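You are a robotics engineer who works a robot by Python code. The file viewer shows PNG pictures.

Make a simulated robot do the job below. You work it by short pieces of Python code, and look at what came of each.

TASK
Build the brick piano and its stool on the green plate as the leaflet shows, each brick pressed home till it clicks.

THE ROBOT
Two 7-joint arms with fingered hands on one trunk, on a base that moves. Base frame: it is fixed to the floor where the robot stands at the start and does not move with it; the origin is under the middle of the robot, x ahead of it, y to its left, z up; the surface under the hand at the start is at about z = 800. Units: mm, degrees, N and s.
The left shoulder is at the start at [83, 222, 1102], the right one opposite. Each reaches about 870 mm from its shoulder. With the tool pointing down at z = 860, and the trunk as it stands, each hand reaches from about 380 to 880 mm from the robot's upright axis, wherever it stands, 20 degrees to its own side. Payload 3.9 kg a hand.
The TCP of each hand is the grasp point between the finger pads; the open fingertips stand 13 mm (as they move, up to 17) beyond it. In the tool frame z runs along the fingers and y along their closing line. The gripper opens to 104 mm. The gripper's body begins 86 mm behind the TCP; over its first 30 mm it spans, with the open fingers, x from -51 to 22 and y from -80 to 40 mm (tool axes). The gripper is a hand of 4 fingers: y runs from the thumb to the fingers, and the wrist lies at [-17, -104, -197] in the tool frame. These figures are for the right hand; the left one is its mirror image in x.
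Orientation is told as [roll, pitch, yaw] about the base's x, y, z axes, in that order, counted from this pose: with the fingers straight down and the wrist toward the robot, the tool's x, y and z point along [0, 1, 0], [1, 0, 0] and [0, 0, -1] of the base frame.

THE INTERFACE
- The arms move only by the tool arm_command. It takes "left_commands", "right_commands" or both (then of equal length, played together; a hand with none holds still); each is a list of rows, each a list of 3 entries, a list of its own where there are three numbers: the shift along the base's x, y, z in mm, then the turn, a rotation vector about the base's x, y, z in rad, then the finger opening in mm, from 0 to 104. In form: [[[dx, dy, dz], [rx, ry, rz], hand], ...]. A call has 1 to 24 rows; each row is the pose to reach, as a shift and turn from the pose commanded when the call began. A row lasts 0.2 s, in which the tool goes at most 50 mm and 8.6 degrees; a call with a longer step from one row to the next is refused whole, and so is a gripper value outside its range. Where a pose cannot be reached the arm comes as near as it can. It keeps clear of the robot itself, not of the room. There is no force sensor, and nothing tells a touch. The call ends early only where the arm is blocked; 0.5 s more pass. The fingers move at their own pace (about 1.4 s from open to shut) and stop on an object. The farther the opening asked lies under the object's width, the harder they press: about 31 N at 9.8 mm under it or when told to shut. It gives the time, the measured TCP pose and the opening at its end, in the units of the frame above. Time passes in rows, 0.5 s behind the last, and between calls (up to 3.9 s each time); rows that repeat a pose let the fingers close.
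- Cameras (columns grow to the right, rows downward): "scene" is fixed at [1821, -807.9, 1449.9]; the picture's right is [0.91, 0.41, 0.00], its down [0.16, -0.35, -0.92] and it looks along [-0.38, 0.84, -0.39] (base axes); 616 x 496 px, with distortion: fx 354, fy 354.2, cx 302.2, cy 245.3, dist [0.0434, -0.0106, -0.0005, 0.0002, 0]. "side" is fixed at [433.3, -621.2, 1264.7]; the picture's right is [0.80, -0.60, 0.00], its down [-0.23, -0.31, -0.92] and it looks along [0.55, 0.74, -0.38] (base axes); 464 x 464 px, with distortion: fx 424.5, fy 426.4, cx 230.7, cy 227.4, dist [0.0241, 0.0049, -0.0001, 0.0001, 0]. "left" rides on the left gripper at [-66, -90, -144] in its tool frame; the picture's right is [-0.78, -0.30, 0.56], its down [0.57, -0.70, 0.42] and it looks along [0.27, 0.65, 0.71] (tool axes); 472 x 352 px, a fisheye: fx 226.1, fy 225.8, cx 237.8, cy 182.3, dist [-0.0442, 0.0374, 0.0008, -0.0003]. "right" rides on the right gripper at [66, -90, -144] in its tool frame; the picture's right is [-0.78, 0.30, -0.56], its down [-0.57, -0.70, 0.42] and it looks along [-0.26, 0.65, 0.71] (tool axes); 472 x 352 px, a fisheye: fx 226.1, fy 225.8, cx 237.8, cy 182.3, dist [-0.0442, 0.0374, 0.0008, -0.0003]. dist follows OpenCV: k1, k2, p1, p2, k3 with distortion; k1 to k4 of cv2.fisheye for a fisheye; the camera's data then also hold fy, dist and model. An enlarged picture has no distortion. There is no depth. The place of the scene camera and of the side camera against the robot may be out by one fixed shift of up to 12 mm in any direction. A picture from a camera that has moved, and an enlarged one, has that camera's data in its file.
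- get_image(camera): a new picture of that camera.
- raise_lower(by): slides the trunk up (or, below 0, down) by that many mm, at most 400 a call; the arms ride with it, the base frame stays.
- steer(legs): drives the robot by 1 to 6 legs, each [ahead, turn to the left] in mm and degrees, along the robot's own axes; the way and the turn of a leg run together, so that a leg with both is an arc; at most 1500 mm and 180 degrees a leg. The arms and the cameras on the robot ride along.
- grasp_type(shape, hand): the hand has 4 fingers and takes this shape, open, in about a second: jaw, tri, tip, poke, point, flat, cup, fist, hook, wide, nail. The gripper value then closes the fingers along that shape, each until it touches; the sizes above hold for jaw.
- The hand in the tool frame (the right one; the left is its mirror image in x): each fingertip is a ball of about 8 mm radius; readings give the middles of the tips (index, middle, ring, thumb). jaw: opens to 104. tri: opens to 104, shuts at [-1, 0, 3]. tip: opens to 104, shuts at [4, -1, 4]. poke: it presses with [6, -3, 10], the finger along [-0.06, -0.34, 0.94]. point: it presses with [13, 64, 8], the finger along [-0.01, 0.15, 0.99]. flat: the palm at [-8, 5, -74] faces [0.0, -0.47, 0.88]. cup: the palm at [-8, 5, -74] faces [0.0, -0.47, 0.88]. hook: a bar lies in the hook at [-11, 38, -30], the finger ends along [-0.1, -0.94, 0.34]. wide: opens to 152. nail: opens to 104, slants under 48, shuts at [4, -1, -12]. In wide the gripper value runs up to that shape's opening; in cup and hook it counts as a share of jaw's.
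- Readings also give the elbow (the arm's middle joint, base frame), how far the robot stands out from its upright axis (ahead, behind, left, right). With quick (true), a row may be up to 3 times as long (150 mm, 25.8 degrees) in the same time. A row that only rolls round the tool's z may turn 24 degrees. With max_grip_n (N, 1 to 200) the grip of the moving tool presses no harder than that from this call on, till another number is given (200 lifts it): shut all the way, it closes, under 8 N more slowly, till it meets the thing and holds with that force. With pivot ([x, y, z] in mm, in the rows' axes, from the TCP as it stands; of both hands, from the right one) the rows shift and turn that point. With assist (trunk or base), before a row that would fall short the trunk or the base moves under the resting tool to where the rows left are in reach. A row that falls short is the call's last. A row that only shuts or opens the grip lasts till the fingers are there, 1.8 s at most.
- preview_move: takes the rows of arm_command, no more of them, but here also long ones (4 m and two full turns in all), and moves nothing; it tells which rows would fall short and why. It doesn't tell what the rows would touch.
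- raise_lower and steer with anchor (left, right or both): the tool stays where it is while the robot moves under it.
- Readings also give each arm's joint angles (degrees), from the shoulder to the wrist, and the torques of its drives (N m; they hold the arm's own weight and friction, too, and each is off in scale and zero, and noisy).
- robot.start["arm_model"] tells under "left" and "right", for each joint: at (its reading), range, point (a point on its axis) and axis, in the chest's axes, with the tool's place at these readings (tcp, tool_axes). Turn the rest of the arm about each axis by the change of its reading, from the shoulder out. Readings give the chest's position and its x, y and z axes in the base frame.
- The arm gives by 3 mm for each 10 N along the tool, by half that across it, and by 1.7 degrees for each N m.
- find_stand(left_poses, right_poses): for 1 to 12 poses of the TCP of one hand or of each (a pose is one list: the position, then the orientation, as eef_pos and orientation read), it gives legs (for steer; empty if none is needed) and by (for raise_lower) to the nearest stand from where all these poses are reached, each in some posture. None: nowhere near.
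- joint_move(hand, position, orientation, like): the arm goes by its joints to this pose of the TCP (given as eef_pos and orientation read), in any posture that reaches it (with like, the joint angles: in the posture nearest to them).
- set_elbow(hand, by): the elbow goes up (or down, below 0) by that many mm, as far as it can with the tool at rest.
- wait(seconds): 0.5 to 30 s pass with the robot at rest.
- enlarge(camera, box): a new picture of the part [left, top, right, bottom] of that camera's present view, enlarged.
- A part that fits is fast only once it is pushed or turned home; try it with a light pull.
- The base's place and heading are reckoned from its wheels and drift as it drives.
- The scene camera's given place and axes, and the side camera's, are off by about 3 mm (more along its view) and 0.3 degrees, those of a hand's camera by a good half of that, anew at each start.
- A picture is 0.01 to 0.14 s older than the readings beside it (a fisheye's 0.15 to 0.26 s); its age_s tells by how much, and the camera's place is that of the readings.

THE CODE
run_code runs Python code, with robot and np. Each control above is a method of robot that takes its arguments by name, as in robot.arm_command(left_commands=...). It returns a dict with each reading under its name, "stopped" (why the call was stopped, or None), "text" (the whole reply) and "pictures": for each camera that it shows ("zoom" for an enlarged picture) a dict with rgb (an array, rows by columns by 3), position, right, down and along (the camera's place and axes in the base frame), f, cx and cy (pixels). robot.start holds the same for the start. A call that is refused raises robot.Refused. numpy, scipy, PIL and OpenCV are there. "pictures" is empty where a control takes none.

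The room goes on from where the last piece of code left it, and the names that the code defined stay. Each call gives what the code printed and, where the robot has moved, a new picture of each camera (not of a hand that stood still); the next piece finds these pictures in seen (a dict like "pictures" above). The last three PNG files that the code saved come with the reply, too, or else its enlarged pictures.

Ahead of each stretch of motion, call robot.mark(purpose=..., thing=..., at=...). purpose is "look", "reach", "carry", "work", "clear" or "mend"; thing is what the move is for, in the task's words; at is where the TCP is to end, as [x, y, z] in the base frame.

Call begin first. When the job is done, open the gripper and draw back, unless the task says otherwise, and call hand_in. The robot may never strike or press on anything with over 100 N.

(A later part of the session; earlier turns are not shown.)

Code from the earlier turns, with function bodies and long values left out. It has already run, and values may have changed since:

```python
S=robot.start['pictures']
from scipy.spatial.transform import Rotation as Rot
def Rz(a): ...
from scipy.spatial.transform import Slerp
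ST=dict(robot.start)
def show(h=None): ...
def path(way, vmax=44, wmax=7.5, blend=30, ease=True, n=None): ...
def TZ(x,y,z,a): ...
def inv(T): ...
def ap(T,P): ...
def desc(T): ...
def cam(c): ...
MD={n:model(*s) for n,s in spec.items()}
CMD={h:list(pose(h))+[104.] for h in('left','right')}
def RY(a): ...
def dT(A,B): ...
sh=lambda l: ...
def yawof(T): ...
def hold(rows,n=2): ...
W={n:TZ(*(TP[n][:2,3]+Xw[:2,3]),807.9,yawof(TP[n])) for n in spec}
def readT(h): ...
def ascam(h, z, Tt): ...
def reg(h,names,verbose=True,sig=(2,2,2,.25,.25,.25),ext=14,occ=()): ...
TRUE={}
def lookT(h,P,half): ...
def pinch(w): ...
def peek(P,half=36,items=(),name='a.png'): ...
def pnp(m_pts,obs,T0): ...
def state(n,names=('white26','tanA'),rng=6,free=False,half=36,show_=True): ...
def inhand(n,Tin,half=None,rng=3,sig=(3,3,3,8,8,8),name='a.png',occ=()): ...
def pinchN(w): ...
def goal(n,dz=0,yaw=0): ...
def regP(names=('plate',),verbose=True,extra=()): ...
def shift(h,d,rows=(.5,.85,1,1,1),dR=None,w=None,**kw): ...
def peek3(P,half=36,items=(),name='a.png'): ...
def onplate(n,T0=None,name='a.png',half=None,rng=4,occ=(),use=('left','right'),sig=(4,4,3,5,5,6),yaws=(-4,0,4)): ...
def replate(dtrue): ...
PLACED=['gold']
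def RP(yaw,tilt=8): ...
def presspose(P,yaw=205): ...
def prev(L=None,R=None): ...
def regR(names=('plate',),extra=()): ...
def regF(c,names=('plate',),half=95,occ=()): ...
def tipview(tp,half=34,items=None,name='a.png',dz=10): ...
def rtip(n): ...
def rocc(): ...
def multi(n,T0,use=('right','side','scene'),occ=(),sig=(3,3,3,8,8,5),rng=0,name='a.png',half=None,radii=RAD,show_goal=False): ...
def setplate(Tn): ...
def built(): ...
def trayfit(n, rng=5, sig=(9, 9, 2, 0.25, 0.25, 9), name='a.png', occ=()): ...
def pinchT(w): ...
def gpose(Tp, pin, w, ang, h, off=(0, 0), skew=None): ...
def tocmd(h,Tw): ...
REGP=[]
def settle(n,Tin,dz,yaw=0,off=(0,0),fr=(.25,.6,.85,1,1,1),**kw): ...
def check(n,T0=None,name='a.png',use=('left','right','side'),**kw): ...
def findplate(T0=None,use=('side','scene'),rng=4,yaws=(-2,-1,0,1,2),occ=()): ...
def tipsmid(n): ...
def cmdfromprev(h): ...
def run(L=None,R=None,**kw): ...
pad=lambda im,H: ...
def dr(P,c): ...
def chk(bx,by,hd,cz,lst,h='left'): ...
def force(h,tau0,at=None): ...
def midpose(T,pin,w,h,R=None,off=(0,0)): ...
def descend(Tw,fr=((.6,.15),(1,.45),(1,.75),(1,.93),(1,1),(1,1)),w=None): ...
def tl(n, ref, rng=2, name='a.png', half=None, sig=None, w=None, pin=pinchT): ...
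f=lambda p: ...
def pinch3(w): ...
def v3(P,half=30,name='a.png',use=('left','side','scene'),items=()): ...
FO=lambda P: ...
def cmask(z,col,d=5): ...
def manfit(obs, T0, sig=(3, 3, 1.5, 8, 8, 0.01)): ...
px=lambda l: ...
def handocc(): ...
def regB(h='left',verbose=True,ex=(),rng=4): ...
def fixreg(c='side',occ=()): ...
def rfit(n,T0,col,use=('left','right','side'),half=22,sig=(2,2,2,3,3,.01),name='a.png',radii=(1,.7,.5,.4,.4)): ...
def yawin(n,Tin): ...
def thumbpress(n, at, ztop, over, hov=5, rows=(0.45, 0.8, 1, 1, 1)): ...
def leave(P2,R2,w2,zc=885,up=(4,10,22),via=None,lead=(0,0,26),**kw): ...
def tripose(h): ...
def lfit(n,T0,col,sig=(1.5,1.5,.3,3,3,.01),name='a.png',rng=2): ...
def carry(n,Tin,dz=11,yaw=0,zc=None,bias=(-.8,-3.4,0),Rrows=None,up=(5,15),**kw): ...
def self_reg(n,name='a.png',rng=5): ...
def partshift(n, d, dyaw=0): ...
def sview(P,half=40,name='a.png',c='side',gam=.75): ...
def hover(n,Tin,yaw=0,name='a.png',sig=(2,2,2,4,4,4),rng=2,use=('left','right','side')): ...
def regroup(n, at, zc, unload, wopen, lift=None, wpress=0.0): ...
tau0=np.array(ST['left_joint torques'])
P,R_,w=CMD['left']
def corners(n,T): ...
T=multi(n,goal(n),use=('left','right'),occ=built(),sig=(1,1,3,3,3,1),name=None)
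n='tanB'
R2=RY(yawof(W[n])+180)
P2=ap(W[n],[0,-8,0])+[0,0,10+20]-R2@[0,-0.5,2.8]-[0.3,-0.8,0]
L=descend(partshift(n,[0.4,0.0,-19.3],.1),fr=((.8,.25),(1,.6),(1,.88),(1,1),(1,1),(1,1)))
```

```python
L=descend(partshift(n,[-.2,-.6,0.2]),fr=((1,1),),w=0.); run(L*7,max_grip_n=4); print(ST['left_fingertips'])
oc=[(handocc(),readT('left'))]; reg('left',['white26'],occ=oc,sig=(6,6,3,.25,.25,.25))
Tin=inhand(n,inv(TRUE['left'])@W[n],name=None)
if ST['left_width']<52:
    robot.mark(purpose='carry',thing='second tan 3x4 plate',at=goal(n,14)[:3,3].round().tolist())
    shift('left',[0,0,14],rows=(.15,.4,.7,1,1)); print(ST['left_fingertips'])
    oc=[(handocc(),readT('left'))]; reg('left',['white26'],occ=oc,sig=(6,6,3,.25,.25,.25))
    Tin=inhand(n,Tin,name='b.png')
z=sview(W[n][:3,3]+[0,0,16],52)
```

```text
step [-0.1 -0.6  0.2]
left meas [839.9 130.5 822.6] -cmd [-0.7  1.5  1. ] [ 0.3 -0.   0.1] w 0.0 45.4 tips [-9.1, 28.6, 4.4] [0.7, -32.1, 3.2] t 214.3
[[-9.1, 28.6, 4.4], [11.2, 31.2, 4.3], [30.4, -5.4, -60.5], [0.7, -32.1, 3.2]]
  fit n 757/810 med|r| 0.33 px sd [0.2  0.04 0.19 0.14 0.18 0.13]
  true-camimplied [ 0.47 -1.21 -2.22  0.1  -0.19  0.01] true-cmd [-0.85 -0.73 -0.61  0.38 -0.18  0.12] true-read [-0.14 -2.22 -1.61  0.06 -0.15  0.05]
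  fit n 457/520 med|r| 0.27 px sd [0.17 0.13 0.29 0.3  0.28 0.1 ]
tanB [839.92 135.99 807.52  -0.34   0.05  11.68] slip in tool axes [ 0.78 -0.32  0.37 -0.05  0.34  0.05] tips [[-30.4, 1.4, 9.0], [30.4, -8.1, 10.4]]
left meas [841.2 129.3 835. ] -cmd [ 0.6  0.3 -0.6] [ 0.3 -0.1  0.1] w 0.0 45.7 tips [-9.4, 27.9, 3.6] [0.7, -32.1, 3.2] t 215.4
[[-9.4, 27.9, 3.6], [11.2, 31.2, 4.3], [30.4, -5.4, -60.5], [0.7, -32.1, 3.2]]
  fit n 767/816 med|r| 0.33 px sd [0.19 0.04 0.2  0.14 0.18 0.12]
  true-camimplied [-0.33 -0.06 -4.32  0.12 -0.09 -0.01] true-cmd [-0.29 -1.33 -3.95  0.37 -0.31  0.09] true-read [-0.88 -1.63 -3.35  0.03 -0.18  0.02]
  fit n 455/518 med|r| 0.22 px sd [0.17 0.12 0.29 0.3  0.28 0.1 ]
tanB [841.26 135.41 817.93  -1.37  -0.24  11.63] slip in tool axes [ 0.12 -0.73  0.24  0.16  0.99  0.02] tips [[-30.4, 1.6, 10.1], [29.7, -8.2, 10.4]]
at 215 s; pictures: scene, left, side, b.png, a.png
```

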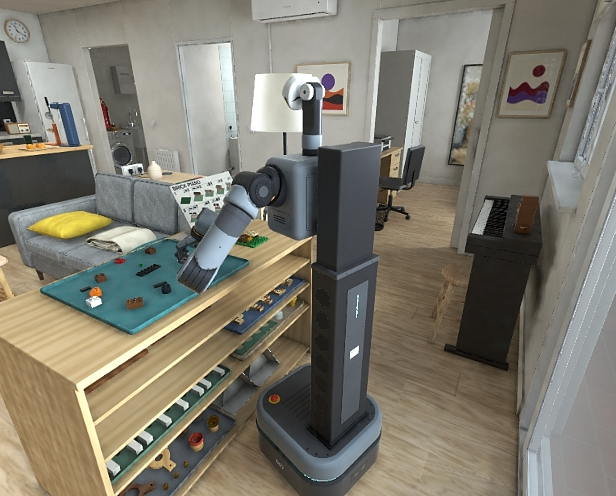

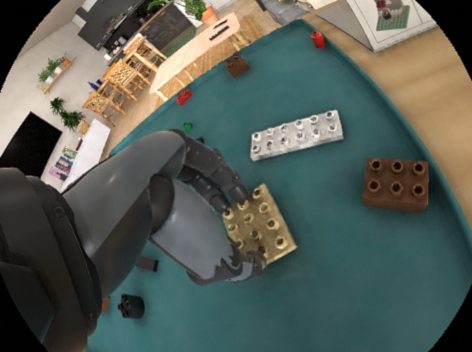

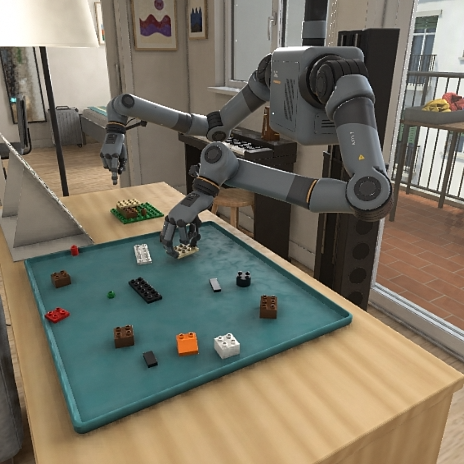

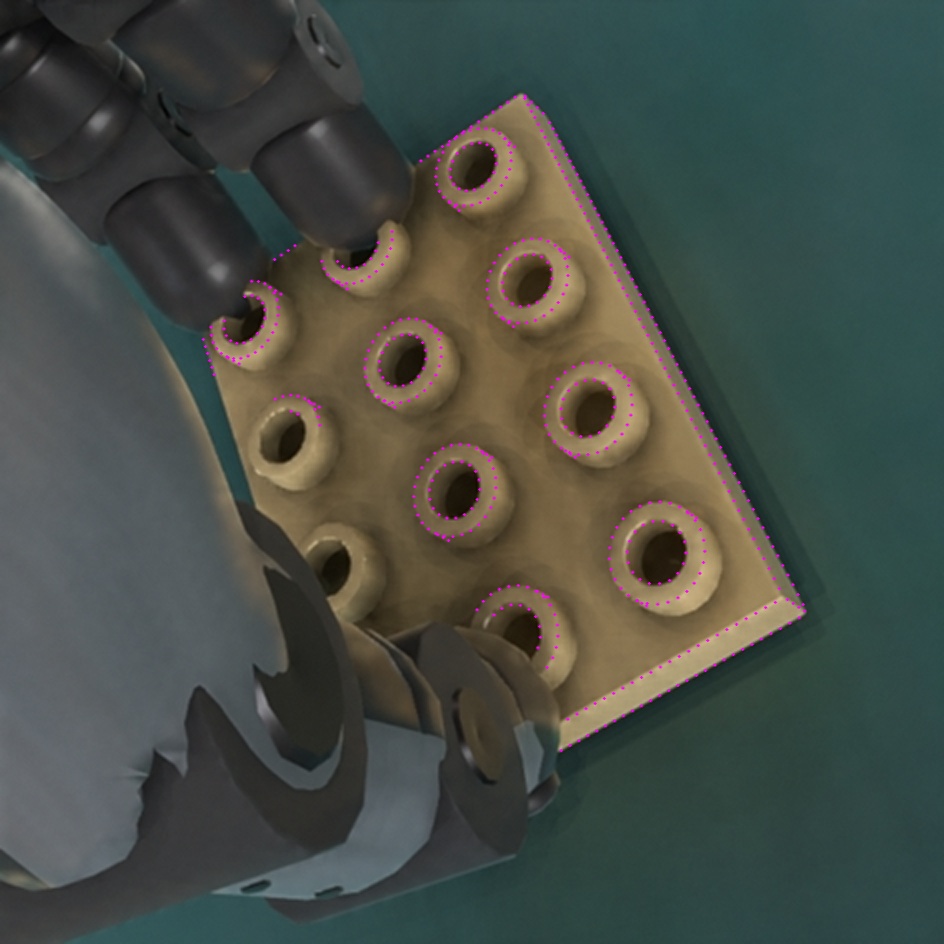

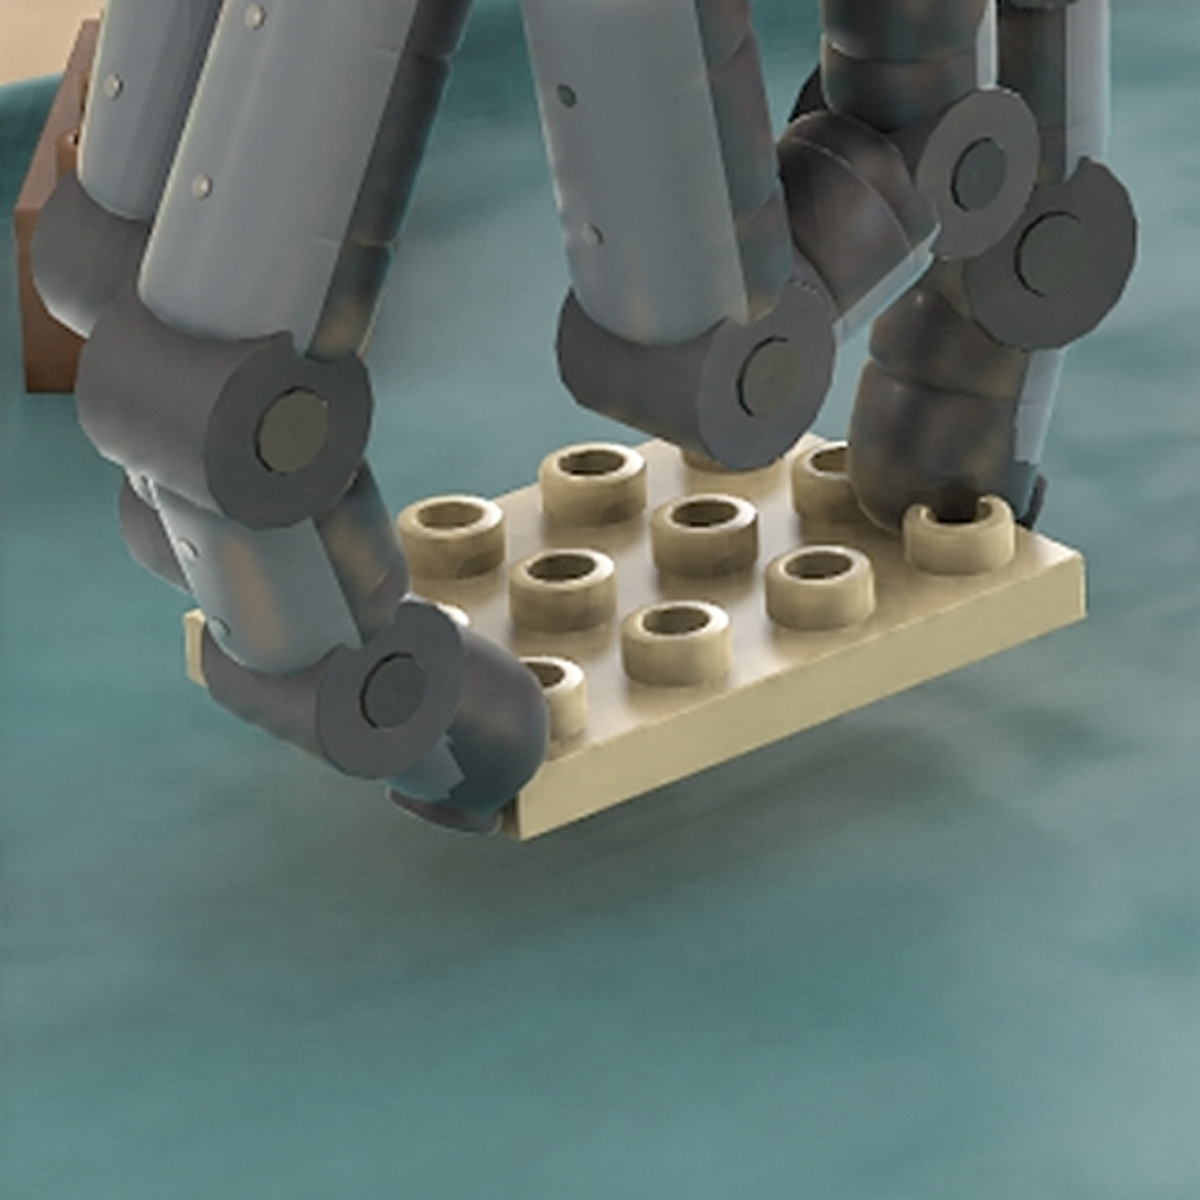

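```python
def carry(n,Tin,dz=11,yaw=0,zc=None,bias=(-.3,-3.0,-.5),Rrows=None,up=(5,15),off=(0,0),nh=3,**kw):
    Tw=goal(n,dz)@TZ(off[0],off[1],0,yaw)@inv(Tin); P,R_,w=CMD['left']; Rc=Tw[:3,:3]@TRUE['left'][:3,:3].T@R_; Pc=Tw[:3,3]-bias
    top=max([ap(W[k],[0,0,MD[k]['h']+4])[2] for k in ['plate']+PLACED]+[832]); under=(TRUE['left']@Tin)[2,3]-TRUE['left'][2,3]
    zc=zc or max(top+16-under,Pc[2]+15); z1=max(832+16-under,P[2]+up[-1]+12)
    L=[(P+[0,0,z],R_,w) for z in up]; P1=L[-1][0]
    u=(Pc-P)[:2]/np.linalg.norm((Pc-P)[:2]); D=np.linalg.norm((Pc-P)[:2]); Rm=Slerp([0,1],Rot.from_matrix([R_,Rc]))(1-150/D).as_matrix()
    L+=path([(P1,R_,w),(np.r_[P[:2]+u*10,z1],R_,w),(np.r_[Pc[:2]-u*150,zc],Rm,w),(np.r_[Pc[:2]-u*14,zc],Rc,w),(np.r_[Pc[:2],Pc[2]+10],Rc,w),(Pc,Rc,w)],blend=16,vmax=47,wmax=8.2)
    L=hold(L,nh); print(len(L)); assert prev(L); return run(L,Rrows,**kw)
carry(n,Tin,dz=10,up=(8,),off=(0,-2)); show('left'); print(ST['left_fingertips'])
Tin=hover(n,Tin)
```

```text
14
every row is in reach
left meas [845.2 460.2 849.9] -cmd [ 0.6  0.  -0.1] [0.  0.2 0.2] w 0.0 45.6 tips [-9.4, 27.9, 3.6] [0.7, -32.1, 3.2] t 218.3
left [845.2, 460.2, 849.9] [-1.4, -0.4, 179.9] w 45.6 q [40.1, 10.2, -58.3, 88.6, 2.1, -93.9, 85.1] elb [1029.0, 103.6, 990.3]
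t 218.3 base [1363.2, 226.1, 160.8] chest [1364.1, 224.9, 1197.6] out [670.0, 235.0, 298.0, 440.0]
[[-9.4, 27.9, 3.6], [11.2, 31.2, 4.3], [30.4, -5.4, -60.5], [0.7, -32.1, 3.2]]
  fit n 1525/1691 med|r| 0.32 px sd [0.05 0.04 0.14 0.16 0.17 0.04]
  true-camimplied [-0.15 -2.6  -2.22  0.13 -0.14  0.13] true-cmd [ 1.18 -3.14 -0.64  0.08 -0.08  0.38] true-read [ 0.61 -3.19 -0.56  0.06 -0.25  0.14]
  fit n 438/523 med|r| 0.29 px sd [0.19 0.09 0.31 0.32 0.28 0.1 ]
tanB [848.26 464.41 834.63  -3.25  -0.39  -0.33] slip in tool axes [ 0.28 -0.06  1.12  0.67  3.05  0.08] tips [[-30.3, 1.2, 11.7], [29.8, -8.5, 10.7]]
left only [ 1.43 -2.42  8.69 -3.27 -0.38  0.22]
  fit n 1373/1644 med|r| 0.57 px sd [0.03 0.04 0.03 0.09 0.09 0.07]
tanB in goal frame [ 1.58 -2.42  8.78 -2.91 -0.09  0.21]
at 218 s; pictures: scene, left, side, a.png
```

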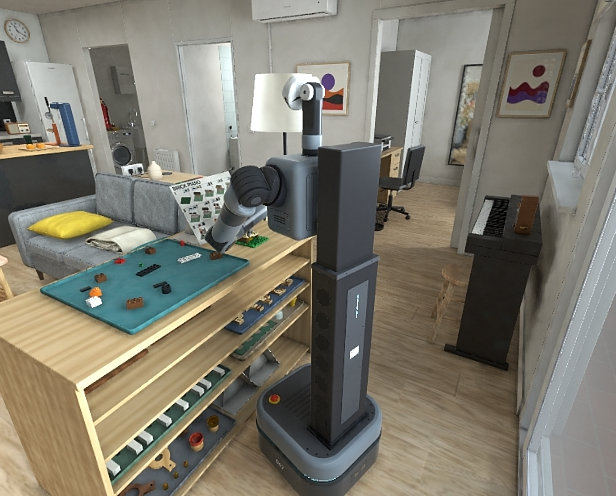

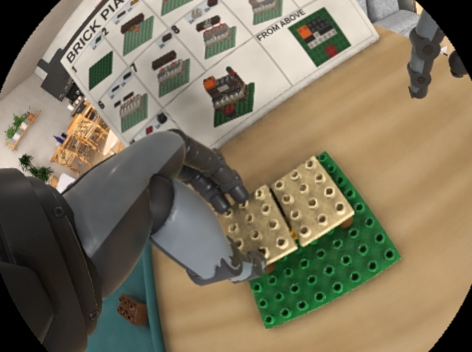

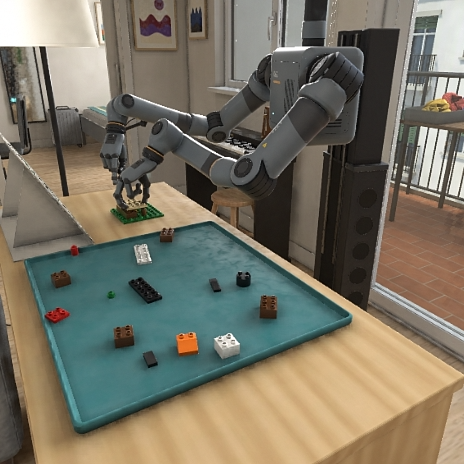

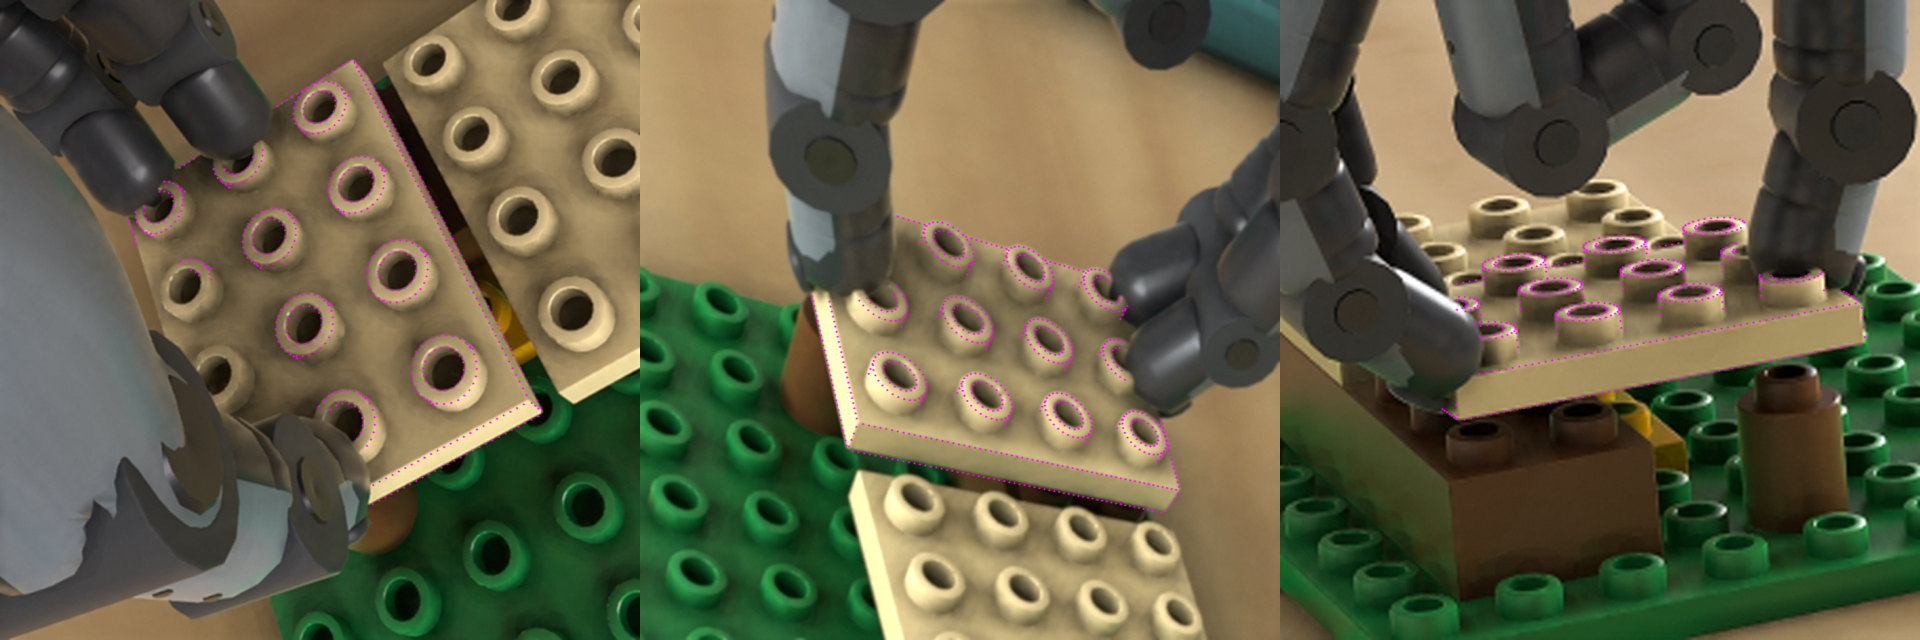

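```python
settle(n,Tin,5.3,off=(.7,-.7),fr=(.3,.7,1,1))
Tin=hover(n,Tin,sig=(1,1,1,2,2,1),rng=1)
```

```text
step [-0.87  1.   -3.87]
left meas [845.2 460.9 845.1] -cmd [ 1.4 -0.3 -1. ] [ 0.2 -0.1 -0.2] w 0.0 45.7 tips [-9.4, 27.9, 3.6] [0.7, -32.1, 3.2] t 219.2
  fit n 1517/1687 med|r| 0.32 px sd [0.05 0.04 0.15 0.16 0.18 0.04]
  true-camimplied [ 0.5  -2.98 -0.67  0.16 -0.12  0.16] true-cmd [ 1.3  -3.84 -0.06  0.14 -0.23  0.06] true-read [-0.14 -3.58  0.95 -0.07 -0.11  0.22]
  fit n 432/523 med|r| 0.27 px sd [0.19 0.07 0.3  0.31 0.28 0.1 ]
tanB [847.57 465.43 831.67  -0.36  -0.44  -0.86] slip in tool axes [ 0.04  0.17  0.15  0.29  0.44 -0.02] tips [[-30.3, 1.2, 11.8], [29.8, -8.4, 10.8]]
left only [ 0.73 -1.42  5.73 -0.37 -0.42 -0.31]
  fit n 987/1638 med|r| 0.55 px sd [0.04 0.04 0.03 0.12 0.11 0.08]
tanB in goal frame [ 0.49 -1.46  5.18 -0.08 -0.15 -0.38]
at 219 s; pictures: scene, left, side, a.png
```

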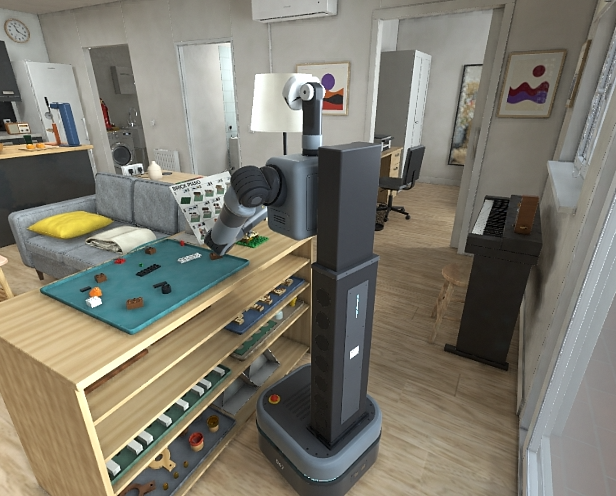

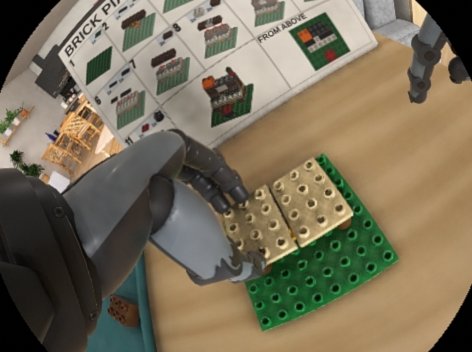

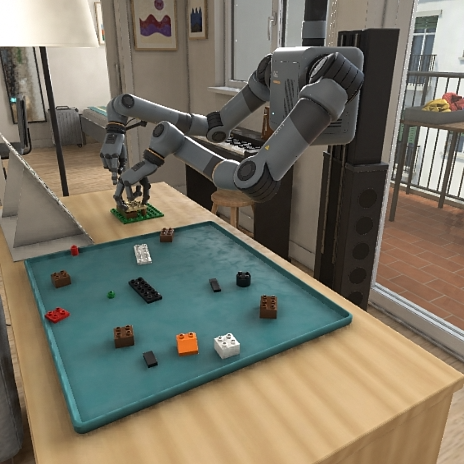

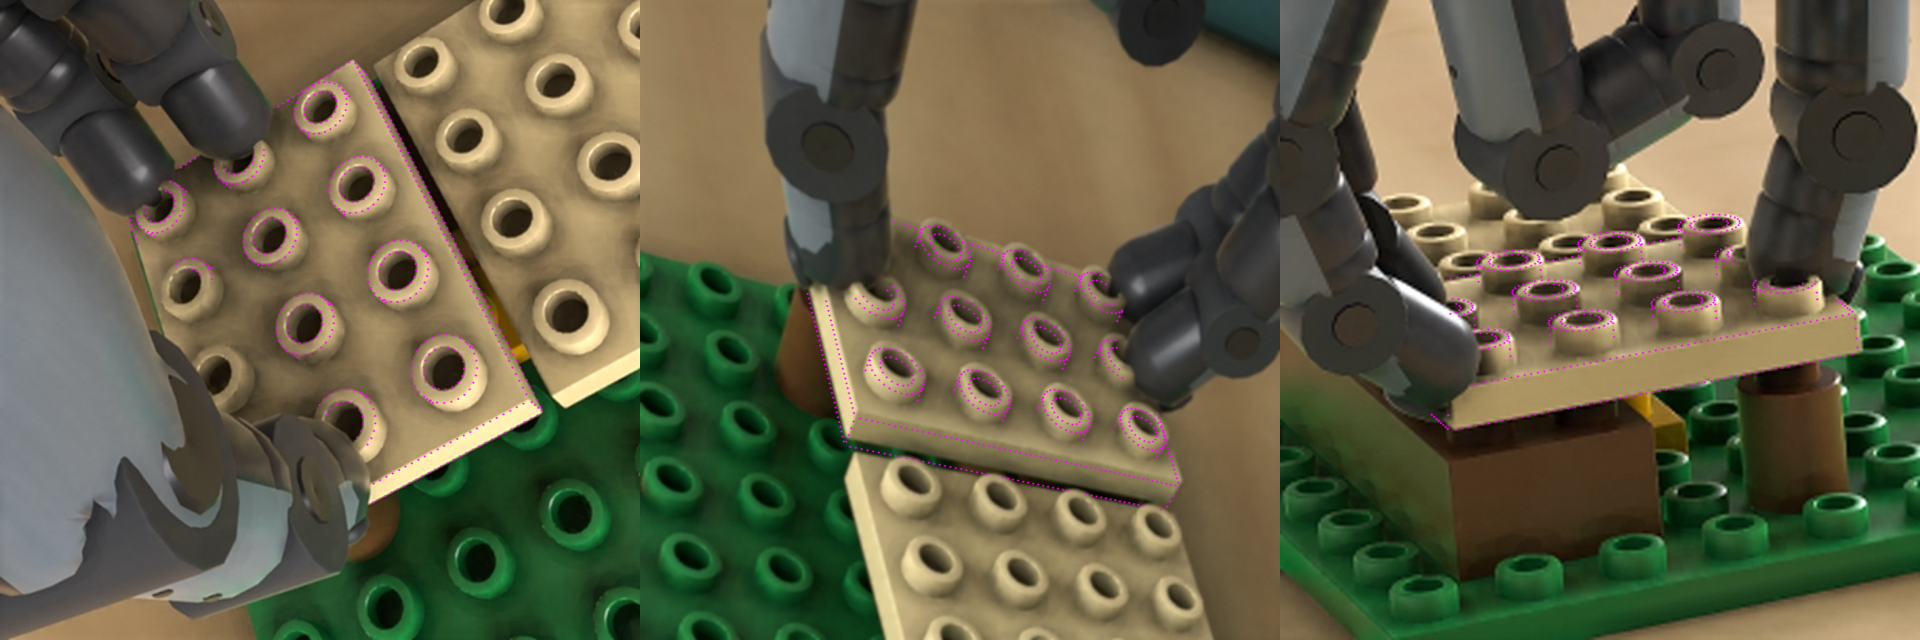

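```python
REGP[:]=['tanA']
robot.mark(purpose='work',thing='second tan 3x4 plate',at=goal(n,14)[:3,3].round().tolist())
tau0=np.array(ST['left_joint torques']); P,R_,w=CMD['left']; d=np.array([-.6,1.2,0]); Rn=Rz(.3)@R_
run([(P+d+[0,0,-z],Rn,w) for z in(.3,1.0,2.2,3.6,4.8,4.8)]); print(force('left',tau0),ST['left_fingertips'])
Tin=hover(n,Tin,sig=(1,1,2,3,3,1),rng=1)
```

```text
left meas [844.  462.6 843.6] -cmd [0.8 0.2 2.3] [ 0.1 -0.   0. ] w 0.0 45.6 tips [-9.4, 27.9, 3.6] [0.0, -31.9, 1.5] t 220.5
[ 3.5 -5.   5.7] [[-9.4, 27.9, 3.6], [11.2, 31.2, 4.3], [30.4, -5.4, -60.5], [0.0, -31.9, 1.5]]
  fit n 3537/3911 med|r| 0.29 px sd [0.03 0.02 0.08 0.07 0.08 0.03]
  true-camimplied [ 2.66 -3.87 -1.01  0.31 -0.07  0.17] true-cmd [ 0.72 -3.81  1.92  0.35 -0.12  0.3 ] true-read [-0.12 -4.05 -0.37  0.24 -0.11  0.26]
  fit n 439/517 med|r| 0.33 px sd [0.19 0.1  0.31 0.37 0.28 0.1 ]
tanB [846.72 466.81 829.18   0.55  -0.16  -0.6 ] slip in tool axes [-0.19 -0.67 -0.84  0.13 -0.41  0.2 ] tips [[-30.7, 1.2, 11.4], [29.2, -7.7, 12.4]]
left only [-0.13 -0.04  3.24  0.54 -0.15 -0.05]
  fit n 1345/1591 med|r| 0.43 px sd [0.03 0.03 0.03 0.09 0.09 0.07]
tanB in goal frame [-0.14 -0.03  3.43  0.39 -0.06 -0.09]
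at 221 s; pictures: scene, side, a.png
```

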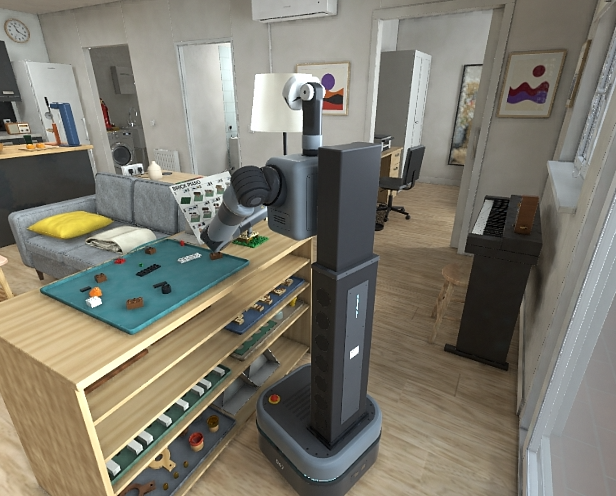

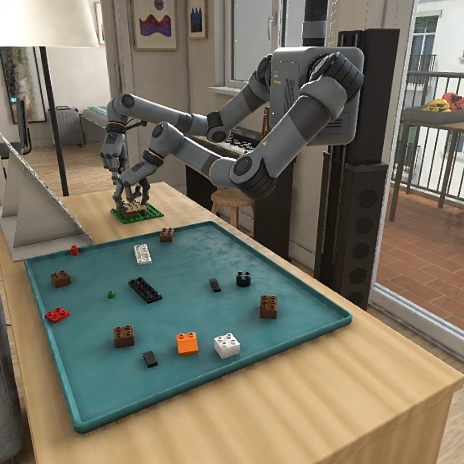

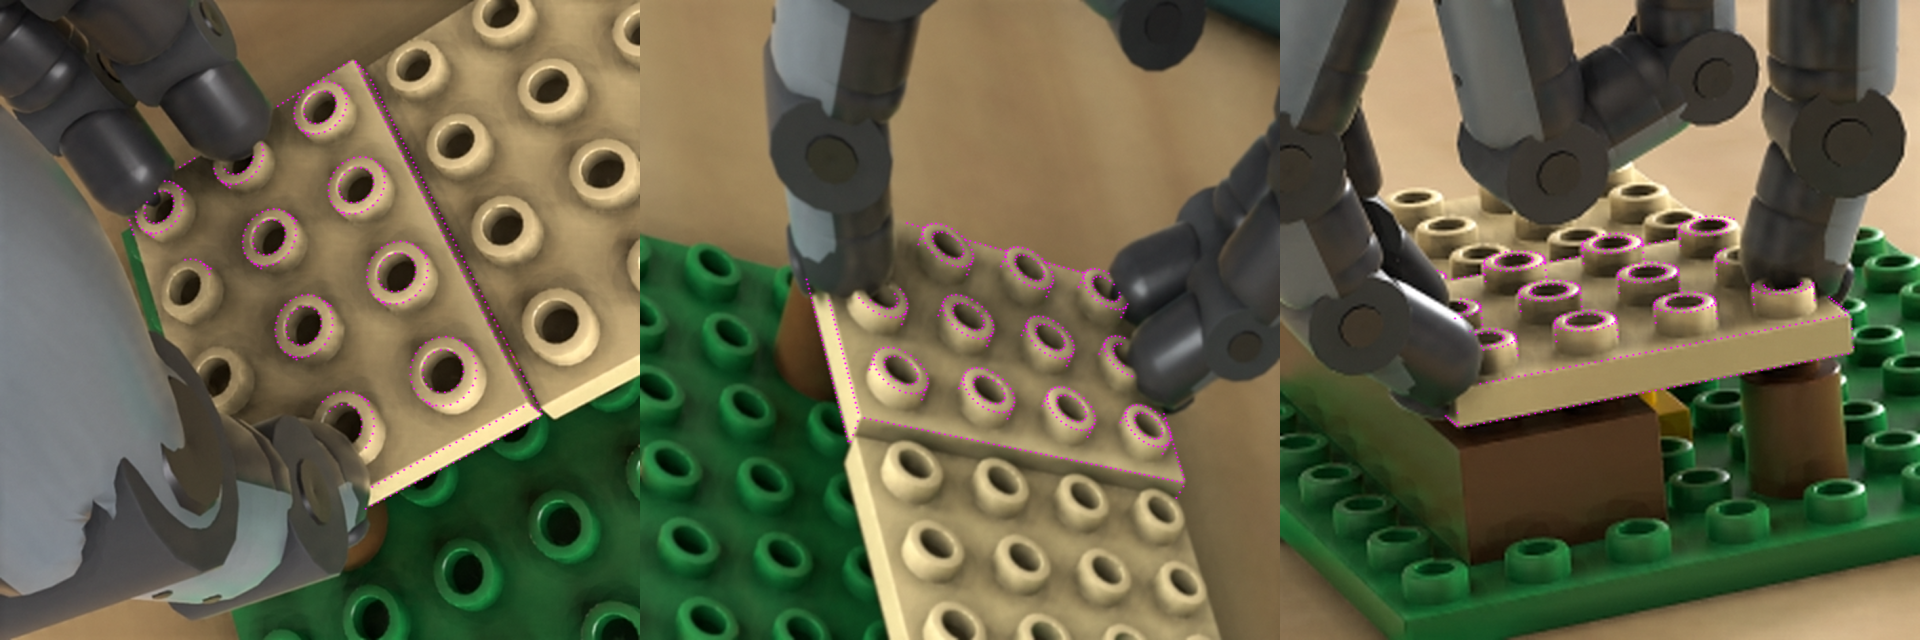

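```python
L=hold(regroup(n,(-11,-1.3),3.3+10.4+9.3+3+3,2.4,64.),2); run(L,max_grip_n=10); print(ST['left_fingertips'])
def tipsg(n): 
    t=ap(inv(goal(n))@TRUE['left'],np.array(ST['left_fingertips'])[[0,1,3]]); print('tips',t.round(1).tolist(),'mean',t.mean(0).round(1)); return t
T=check(n,goal(n,3.3),sig=(1,1,2,3,3,1)); t=tipsg(n)
```

```text
d [-8.   7.1 14.1]
left meas [834.7 468.3 856.1] -cmd [-0.4 -1.2  0.7] [ 0.1 -0.   0.2] w 0.0 14.3 tips [-8.4, 12.8, 3.8] [-0.1, -17.4, 3.4] t 224.2
[[-8.4, 12.8, 3.8], [11.6, 10.5, 4.1], [29.9, -6.8, -53.6], [-0.1, -17.4, 3.4]]
  fit n 3771/4030 med|r| 0.30 px sd [0.03 0.02 0.08 0.07 0.08 0.03]
  true-camimplied [ 0.81 -3.29 -0.49  0.42 -0.23  0.23] true-cmd [ 1.43 -3.6  -0.52  0.3  -0.29  0.35] true-read [ 1.84 -2.44 -1.21  0.19 -0.27  0.11]
  fit n 1367/1644 med|r| 0.57 px sd [0.03 0.04 0.03 0.1  0.08 0.07]
tanB in goal frame [-0.16  0.03  3.41  0.13 -0.04 -0.27]
  tips in goal frame [[-23.2, 7.4, 25.8], [7.1, -0.5, 25.6]]
tips [[-23.2, 7.4, 25.8], [-20.7, -12.4, 23.9], [7.1, -0.5, 25.6]] mean [-12.3  -1.8  25.1]
at 224 s; pictures: scene, left, side, a.png
```

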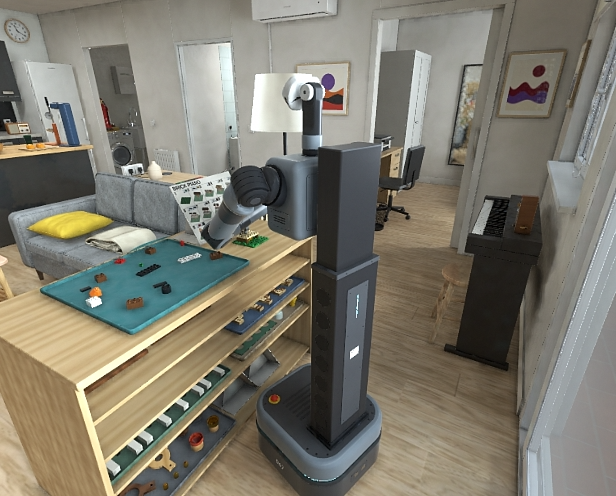

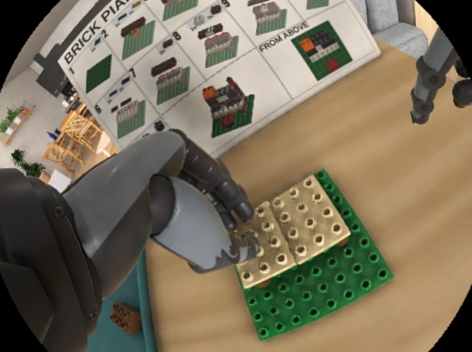

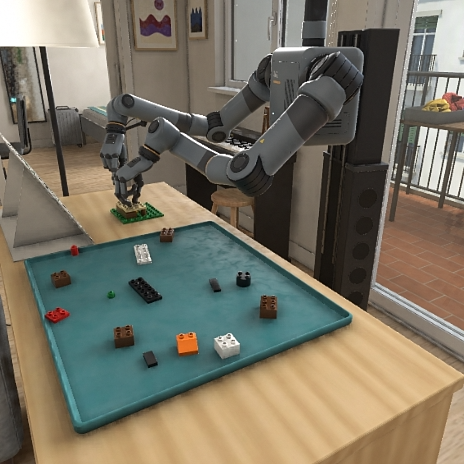

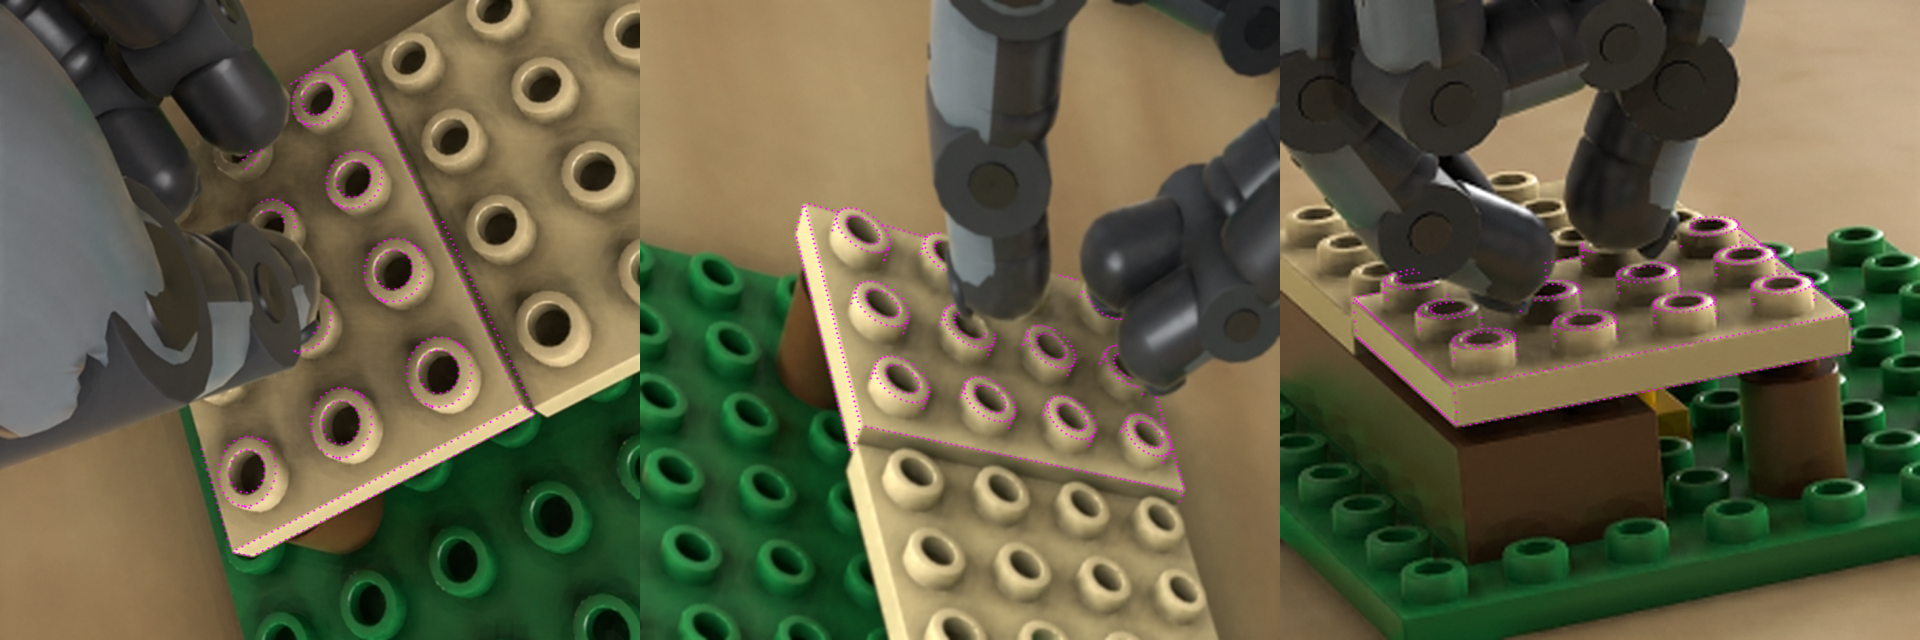

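```python
P,R_,w=CMD['left']; tau0=np.array(ST['left_joint torques']); d=np.array([-.3,-.3,0])
run([(P+d+[0,0,-z],R_,0.) for z in(0,0,0,1,4,8,13,18,22,25,27,27,27)]); print(force('left',tau0),ST['left_fingertips'])
for c in('side','scene'): S[c]=cam(c)
zs=findplate(rng=2,yaws=(-1,0,1),occ=[(MD[n],goal(n)),(handocc(),readT('left'))])
T=check(n,goal(n,0.3),sig=(1,1,3,3,3,1),show_goal=True); t=tipsg(n); print(corners(n,T))
```

```text
left meas [832.6 471.7 846.1] -cmd [-2.2  2.5 17.7] [ 0.2  0.6 -0.2] w 0.0 0.1 tips [-7.1, 3.0, 4.1] [0.4, -6.4, 1.7] t 227.2
[-0.  -5.6 31.5] [[-7.1, 3.0, 4.1], [10.4, -0.9, 0.6], [29.7, -4.5, -63.9], [0.4, -6.4, 1.7]]
  fit n 4936/5190 med|r| 0.60 px sd [0.03 0.05 0.01 0.01 0.01 0.04]
plate [862.61 491.09 800.36   0.02  -0.02  -0.65] moved [-0.48  0.38  0.01  0.   -0.   -0.1 ]
  fit n 3778/4021 med|r| 0.33 px sd [0.03 0.02 0.07 0.06 0.08 0.03]
  true-camimplied [-0.8  -3.22 -1.07  0.3  -0.13  0.15] true-cmd [-0.55 -2.09 17.1   0.48  0.49  0.03] true-read [ 1.66 -4.63 -0.59  0.27 -0.1   0.19]
  fit n 1341/1648 med|r| 0.48 px sd [0.03 0.04 0.03 0.09 0.07 0.07]
tanB in goal frame [-0.04  0.03  0.1   0.15  0.09  0.06]
  tips in goal frame [[-15.2, 7.1, 16.1], [-5.7, -0.5, 17.8]]
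tips [[-15.2, 7.1, 16.1], [-11.1, -10.6, 18.1], [-5.7, -0.5, 17.8]] mean [-10.7  -1.4  17.3]
{'front-right': 0.11, 'front-left': -0.01, 'back-right': 0.21, 'back-left': 0.08}
at 227 s; pictures: scene, left, side, a.png
```

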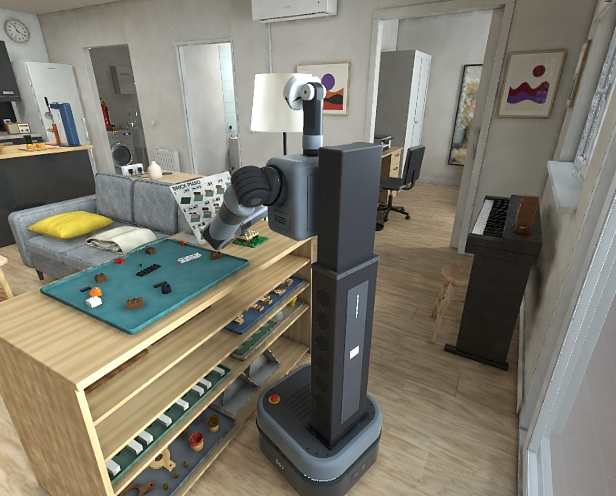

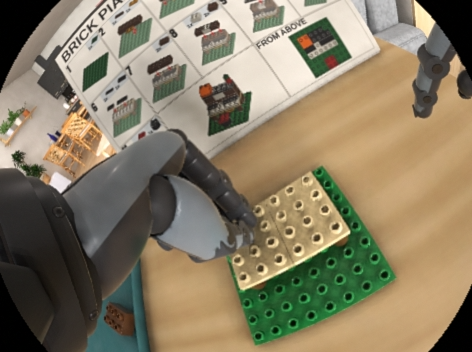

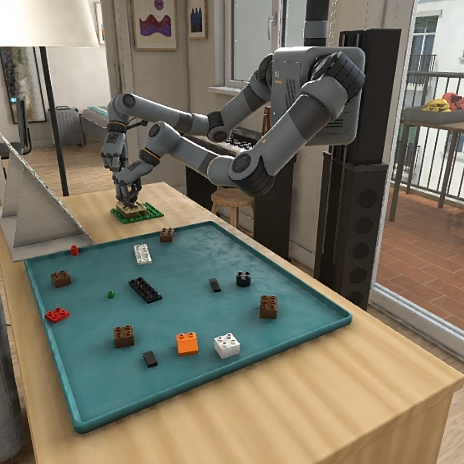

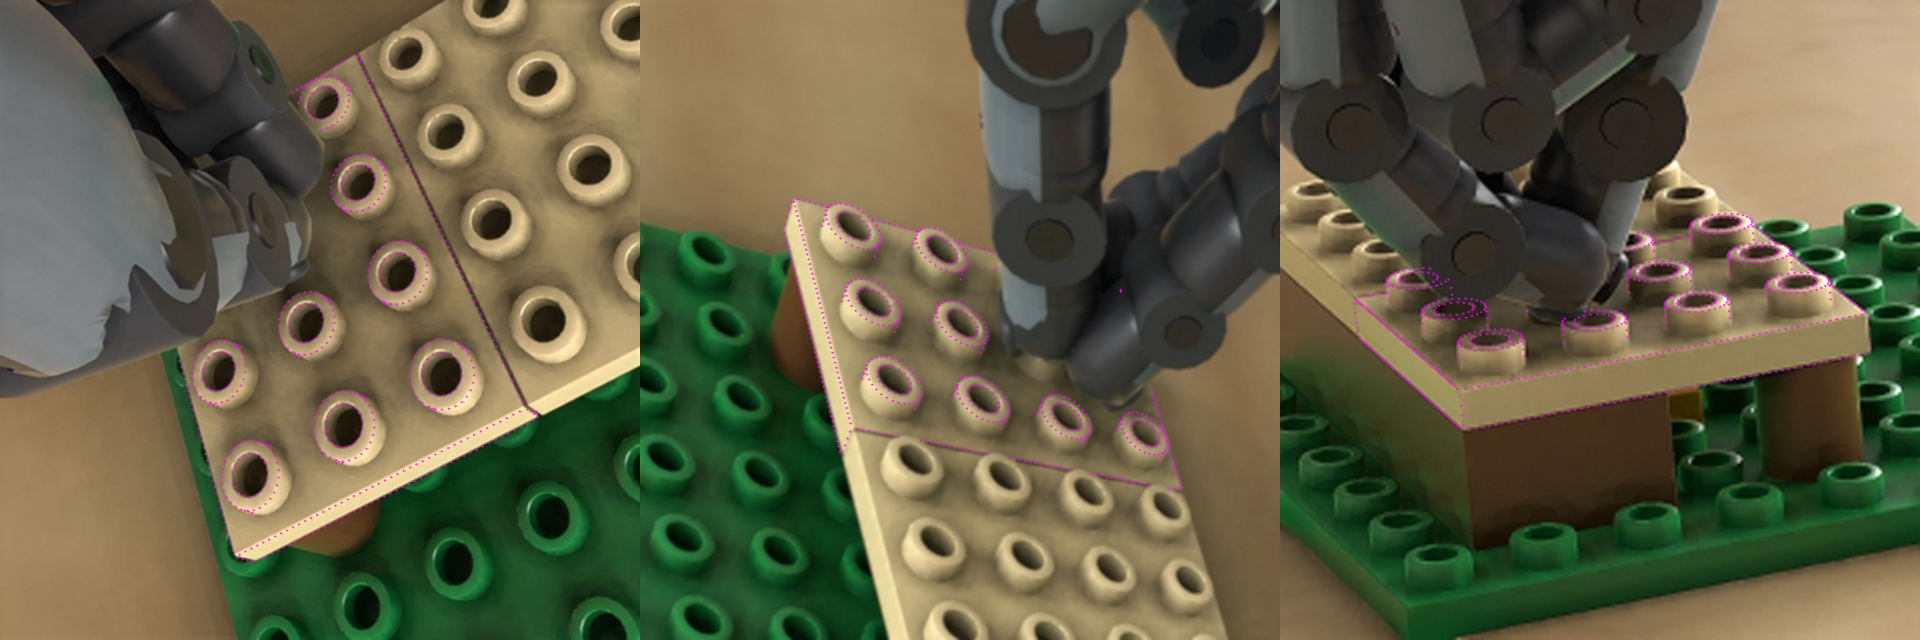

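```python
PLACED.append(n); W[n]=goal(n); REGP[:]=['tanA','tanB']; n='white26'; print(desc(W[n]))
R2=RY(yawof(W[n])+180); P2=ap(W[n],[0,0,0])+[0,0,10+20]-R2@[0.3,-0.3,2.8]-[-0.3,-0.8,-.8]
robot.mark(purpose='reach',thing='white 2x6 plate',at=(P2-[0,0,20]).round().tolist())
L=hold(leave(P2,R2,42.,zc=880,up=(7,15,22,32)),2); print(len(L)); assert prev(L); run(L,max_grip_n=10); show('left'); print(ST['left_fingertips'])
Tt=self_reg(n)
```

```text
[760.55 191.97 807.9    0.     0.   -15.56]
15
every row is in reach
left meas [760.9 191.  840. ] -cmd [ 0.3 -2.1 -1.5] [ 0.2 -0.2 -0.1] w 42.0 39.7 tips [-8.4, 29.0, 4.6] [-0.3, -29.3, 3.8] t 230.3
left [760.9, 191.0, 840.0] [-0.2, 0.1, 164.3] w 39.7 q [17.2, 55.5, -40.1, 115.8, 21.3, -66.5, 59.3] elb [1057.8, -139.4, 1037.1]
t 230.3 base [1363.2, 226.1, 160.8] chest [1363.4, 225.3, 1198.4] out [670.0, 235.0, 524.0, 439.0]
[[-8.4, 29.0, 4.6], [10.8, 28.9, 4.3], [30.1, -7.2, -53.7], [-0.3, -29.3, 3.8]]
  fit n 375/475 med|r| 0.31 px sd [0.25 0.07 0.42 0.23 0.22 0.19]
  true-camimplied [ 0.78 -0.13 -2.76  0.07 -0.1   0.01] true-cmd [ 0.99 -2.79 -1.4  -0.05 -0.1   0.07] true-read [ 0.73 -0.65  0.1  -0.21  0.05  0.21]
tips in part frame [[-27.5, 7.1, 27.5], [-27.4, -12.1, 27.8], [30.8, -0.9, 28.5]]
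at 230 s; pictures: scene, left, side, a.png
```

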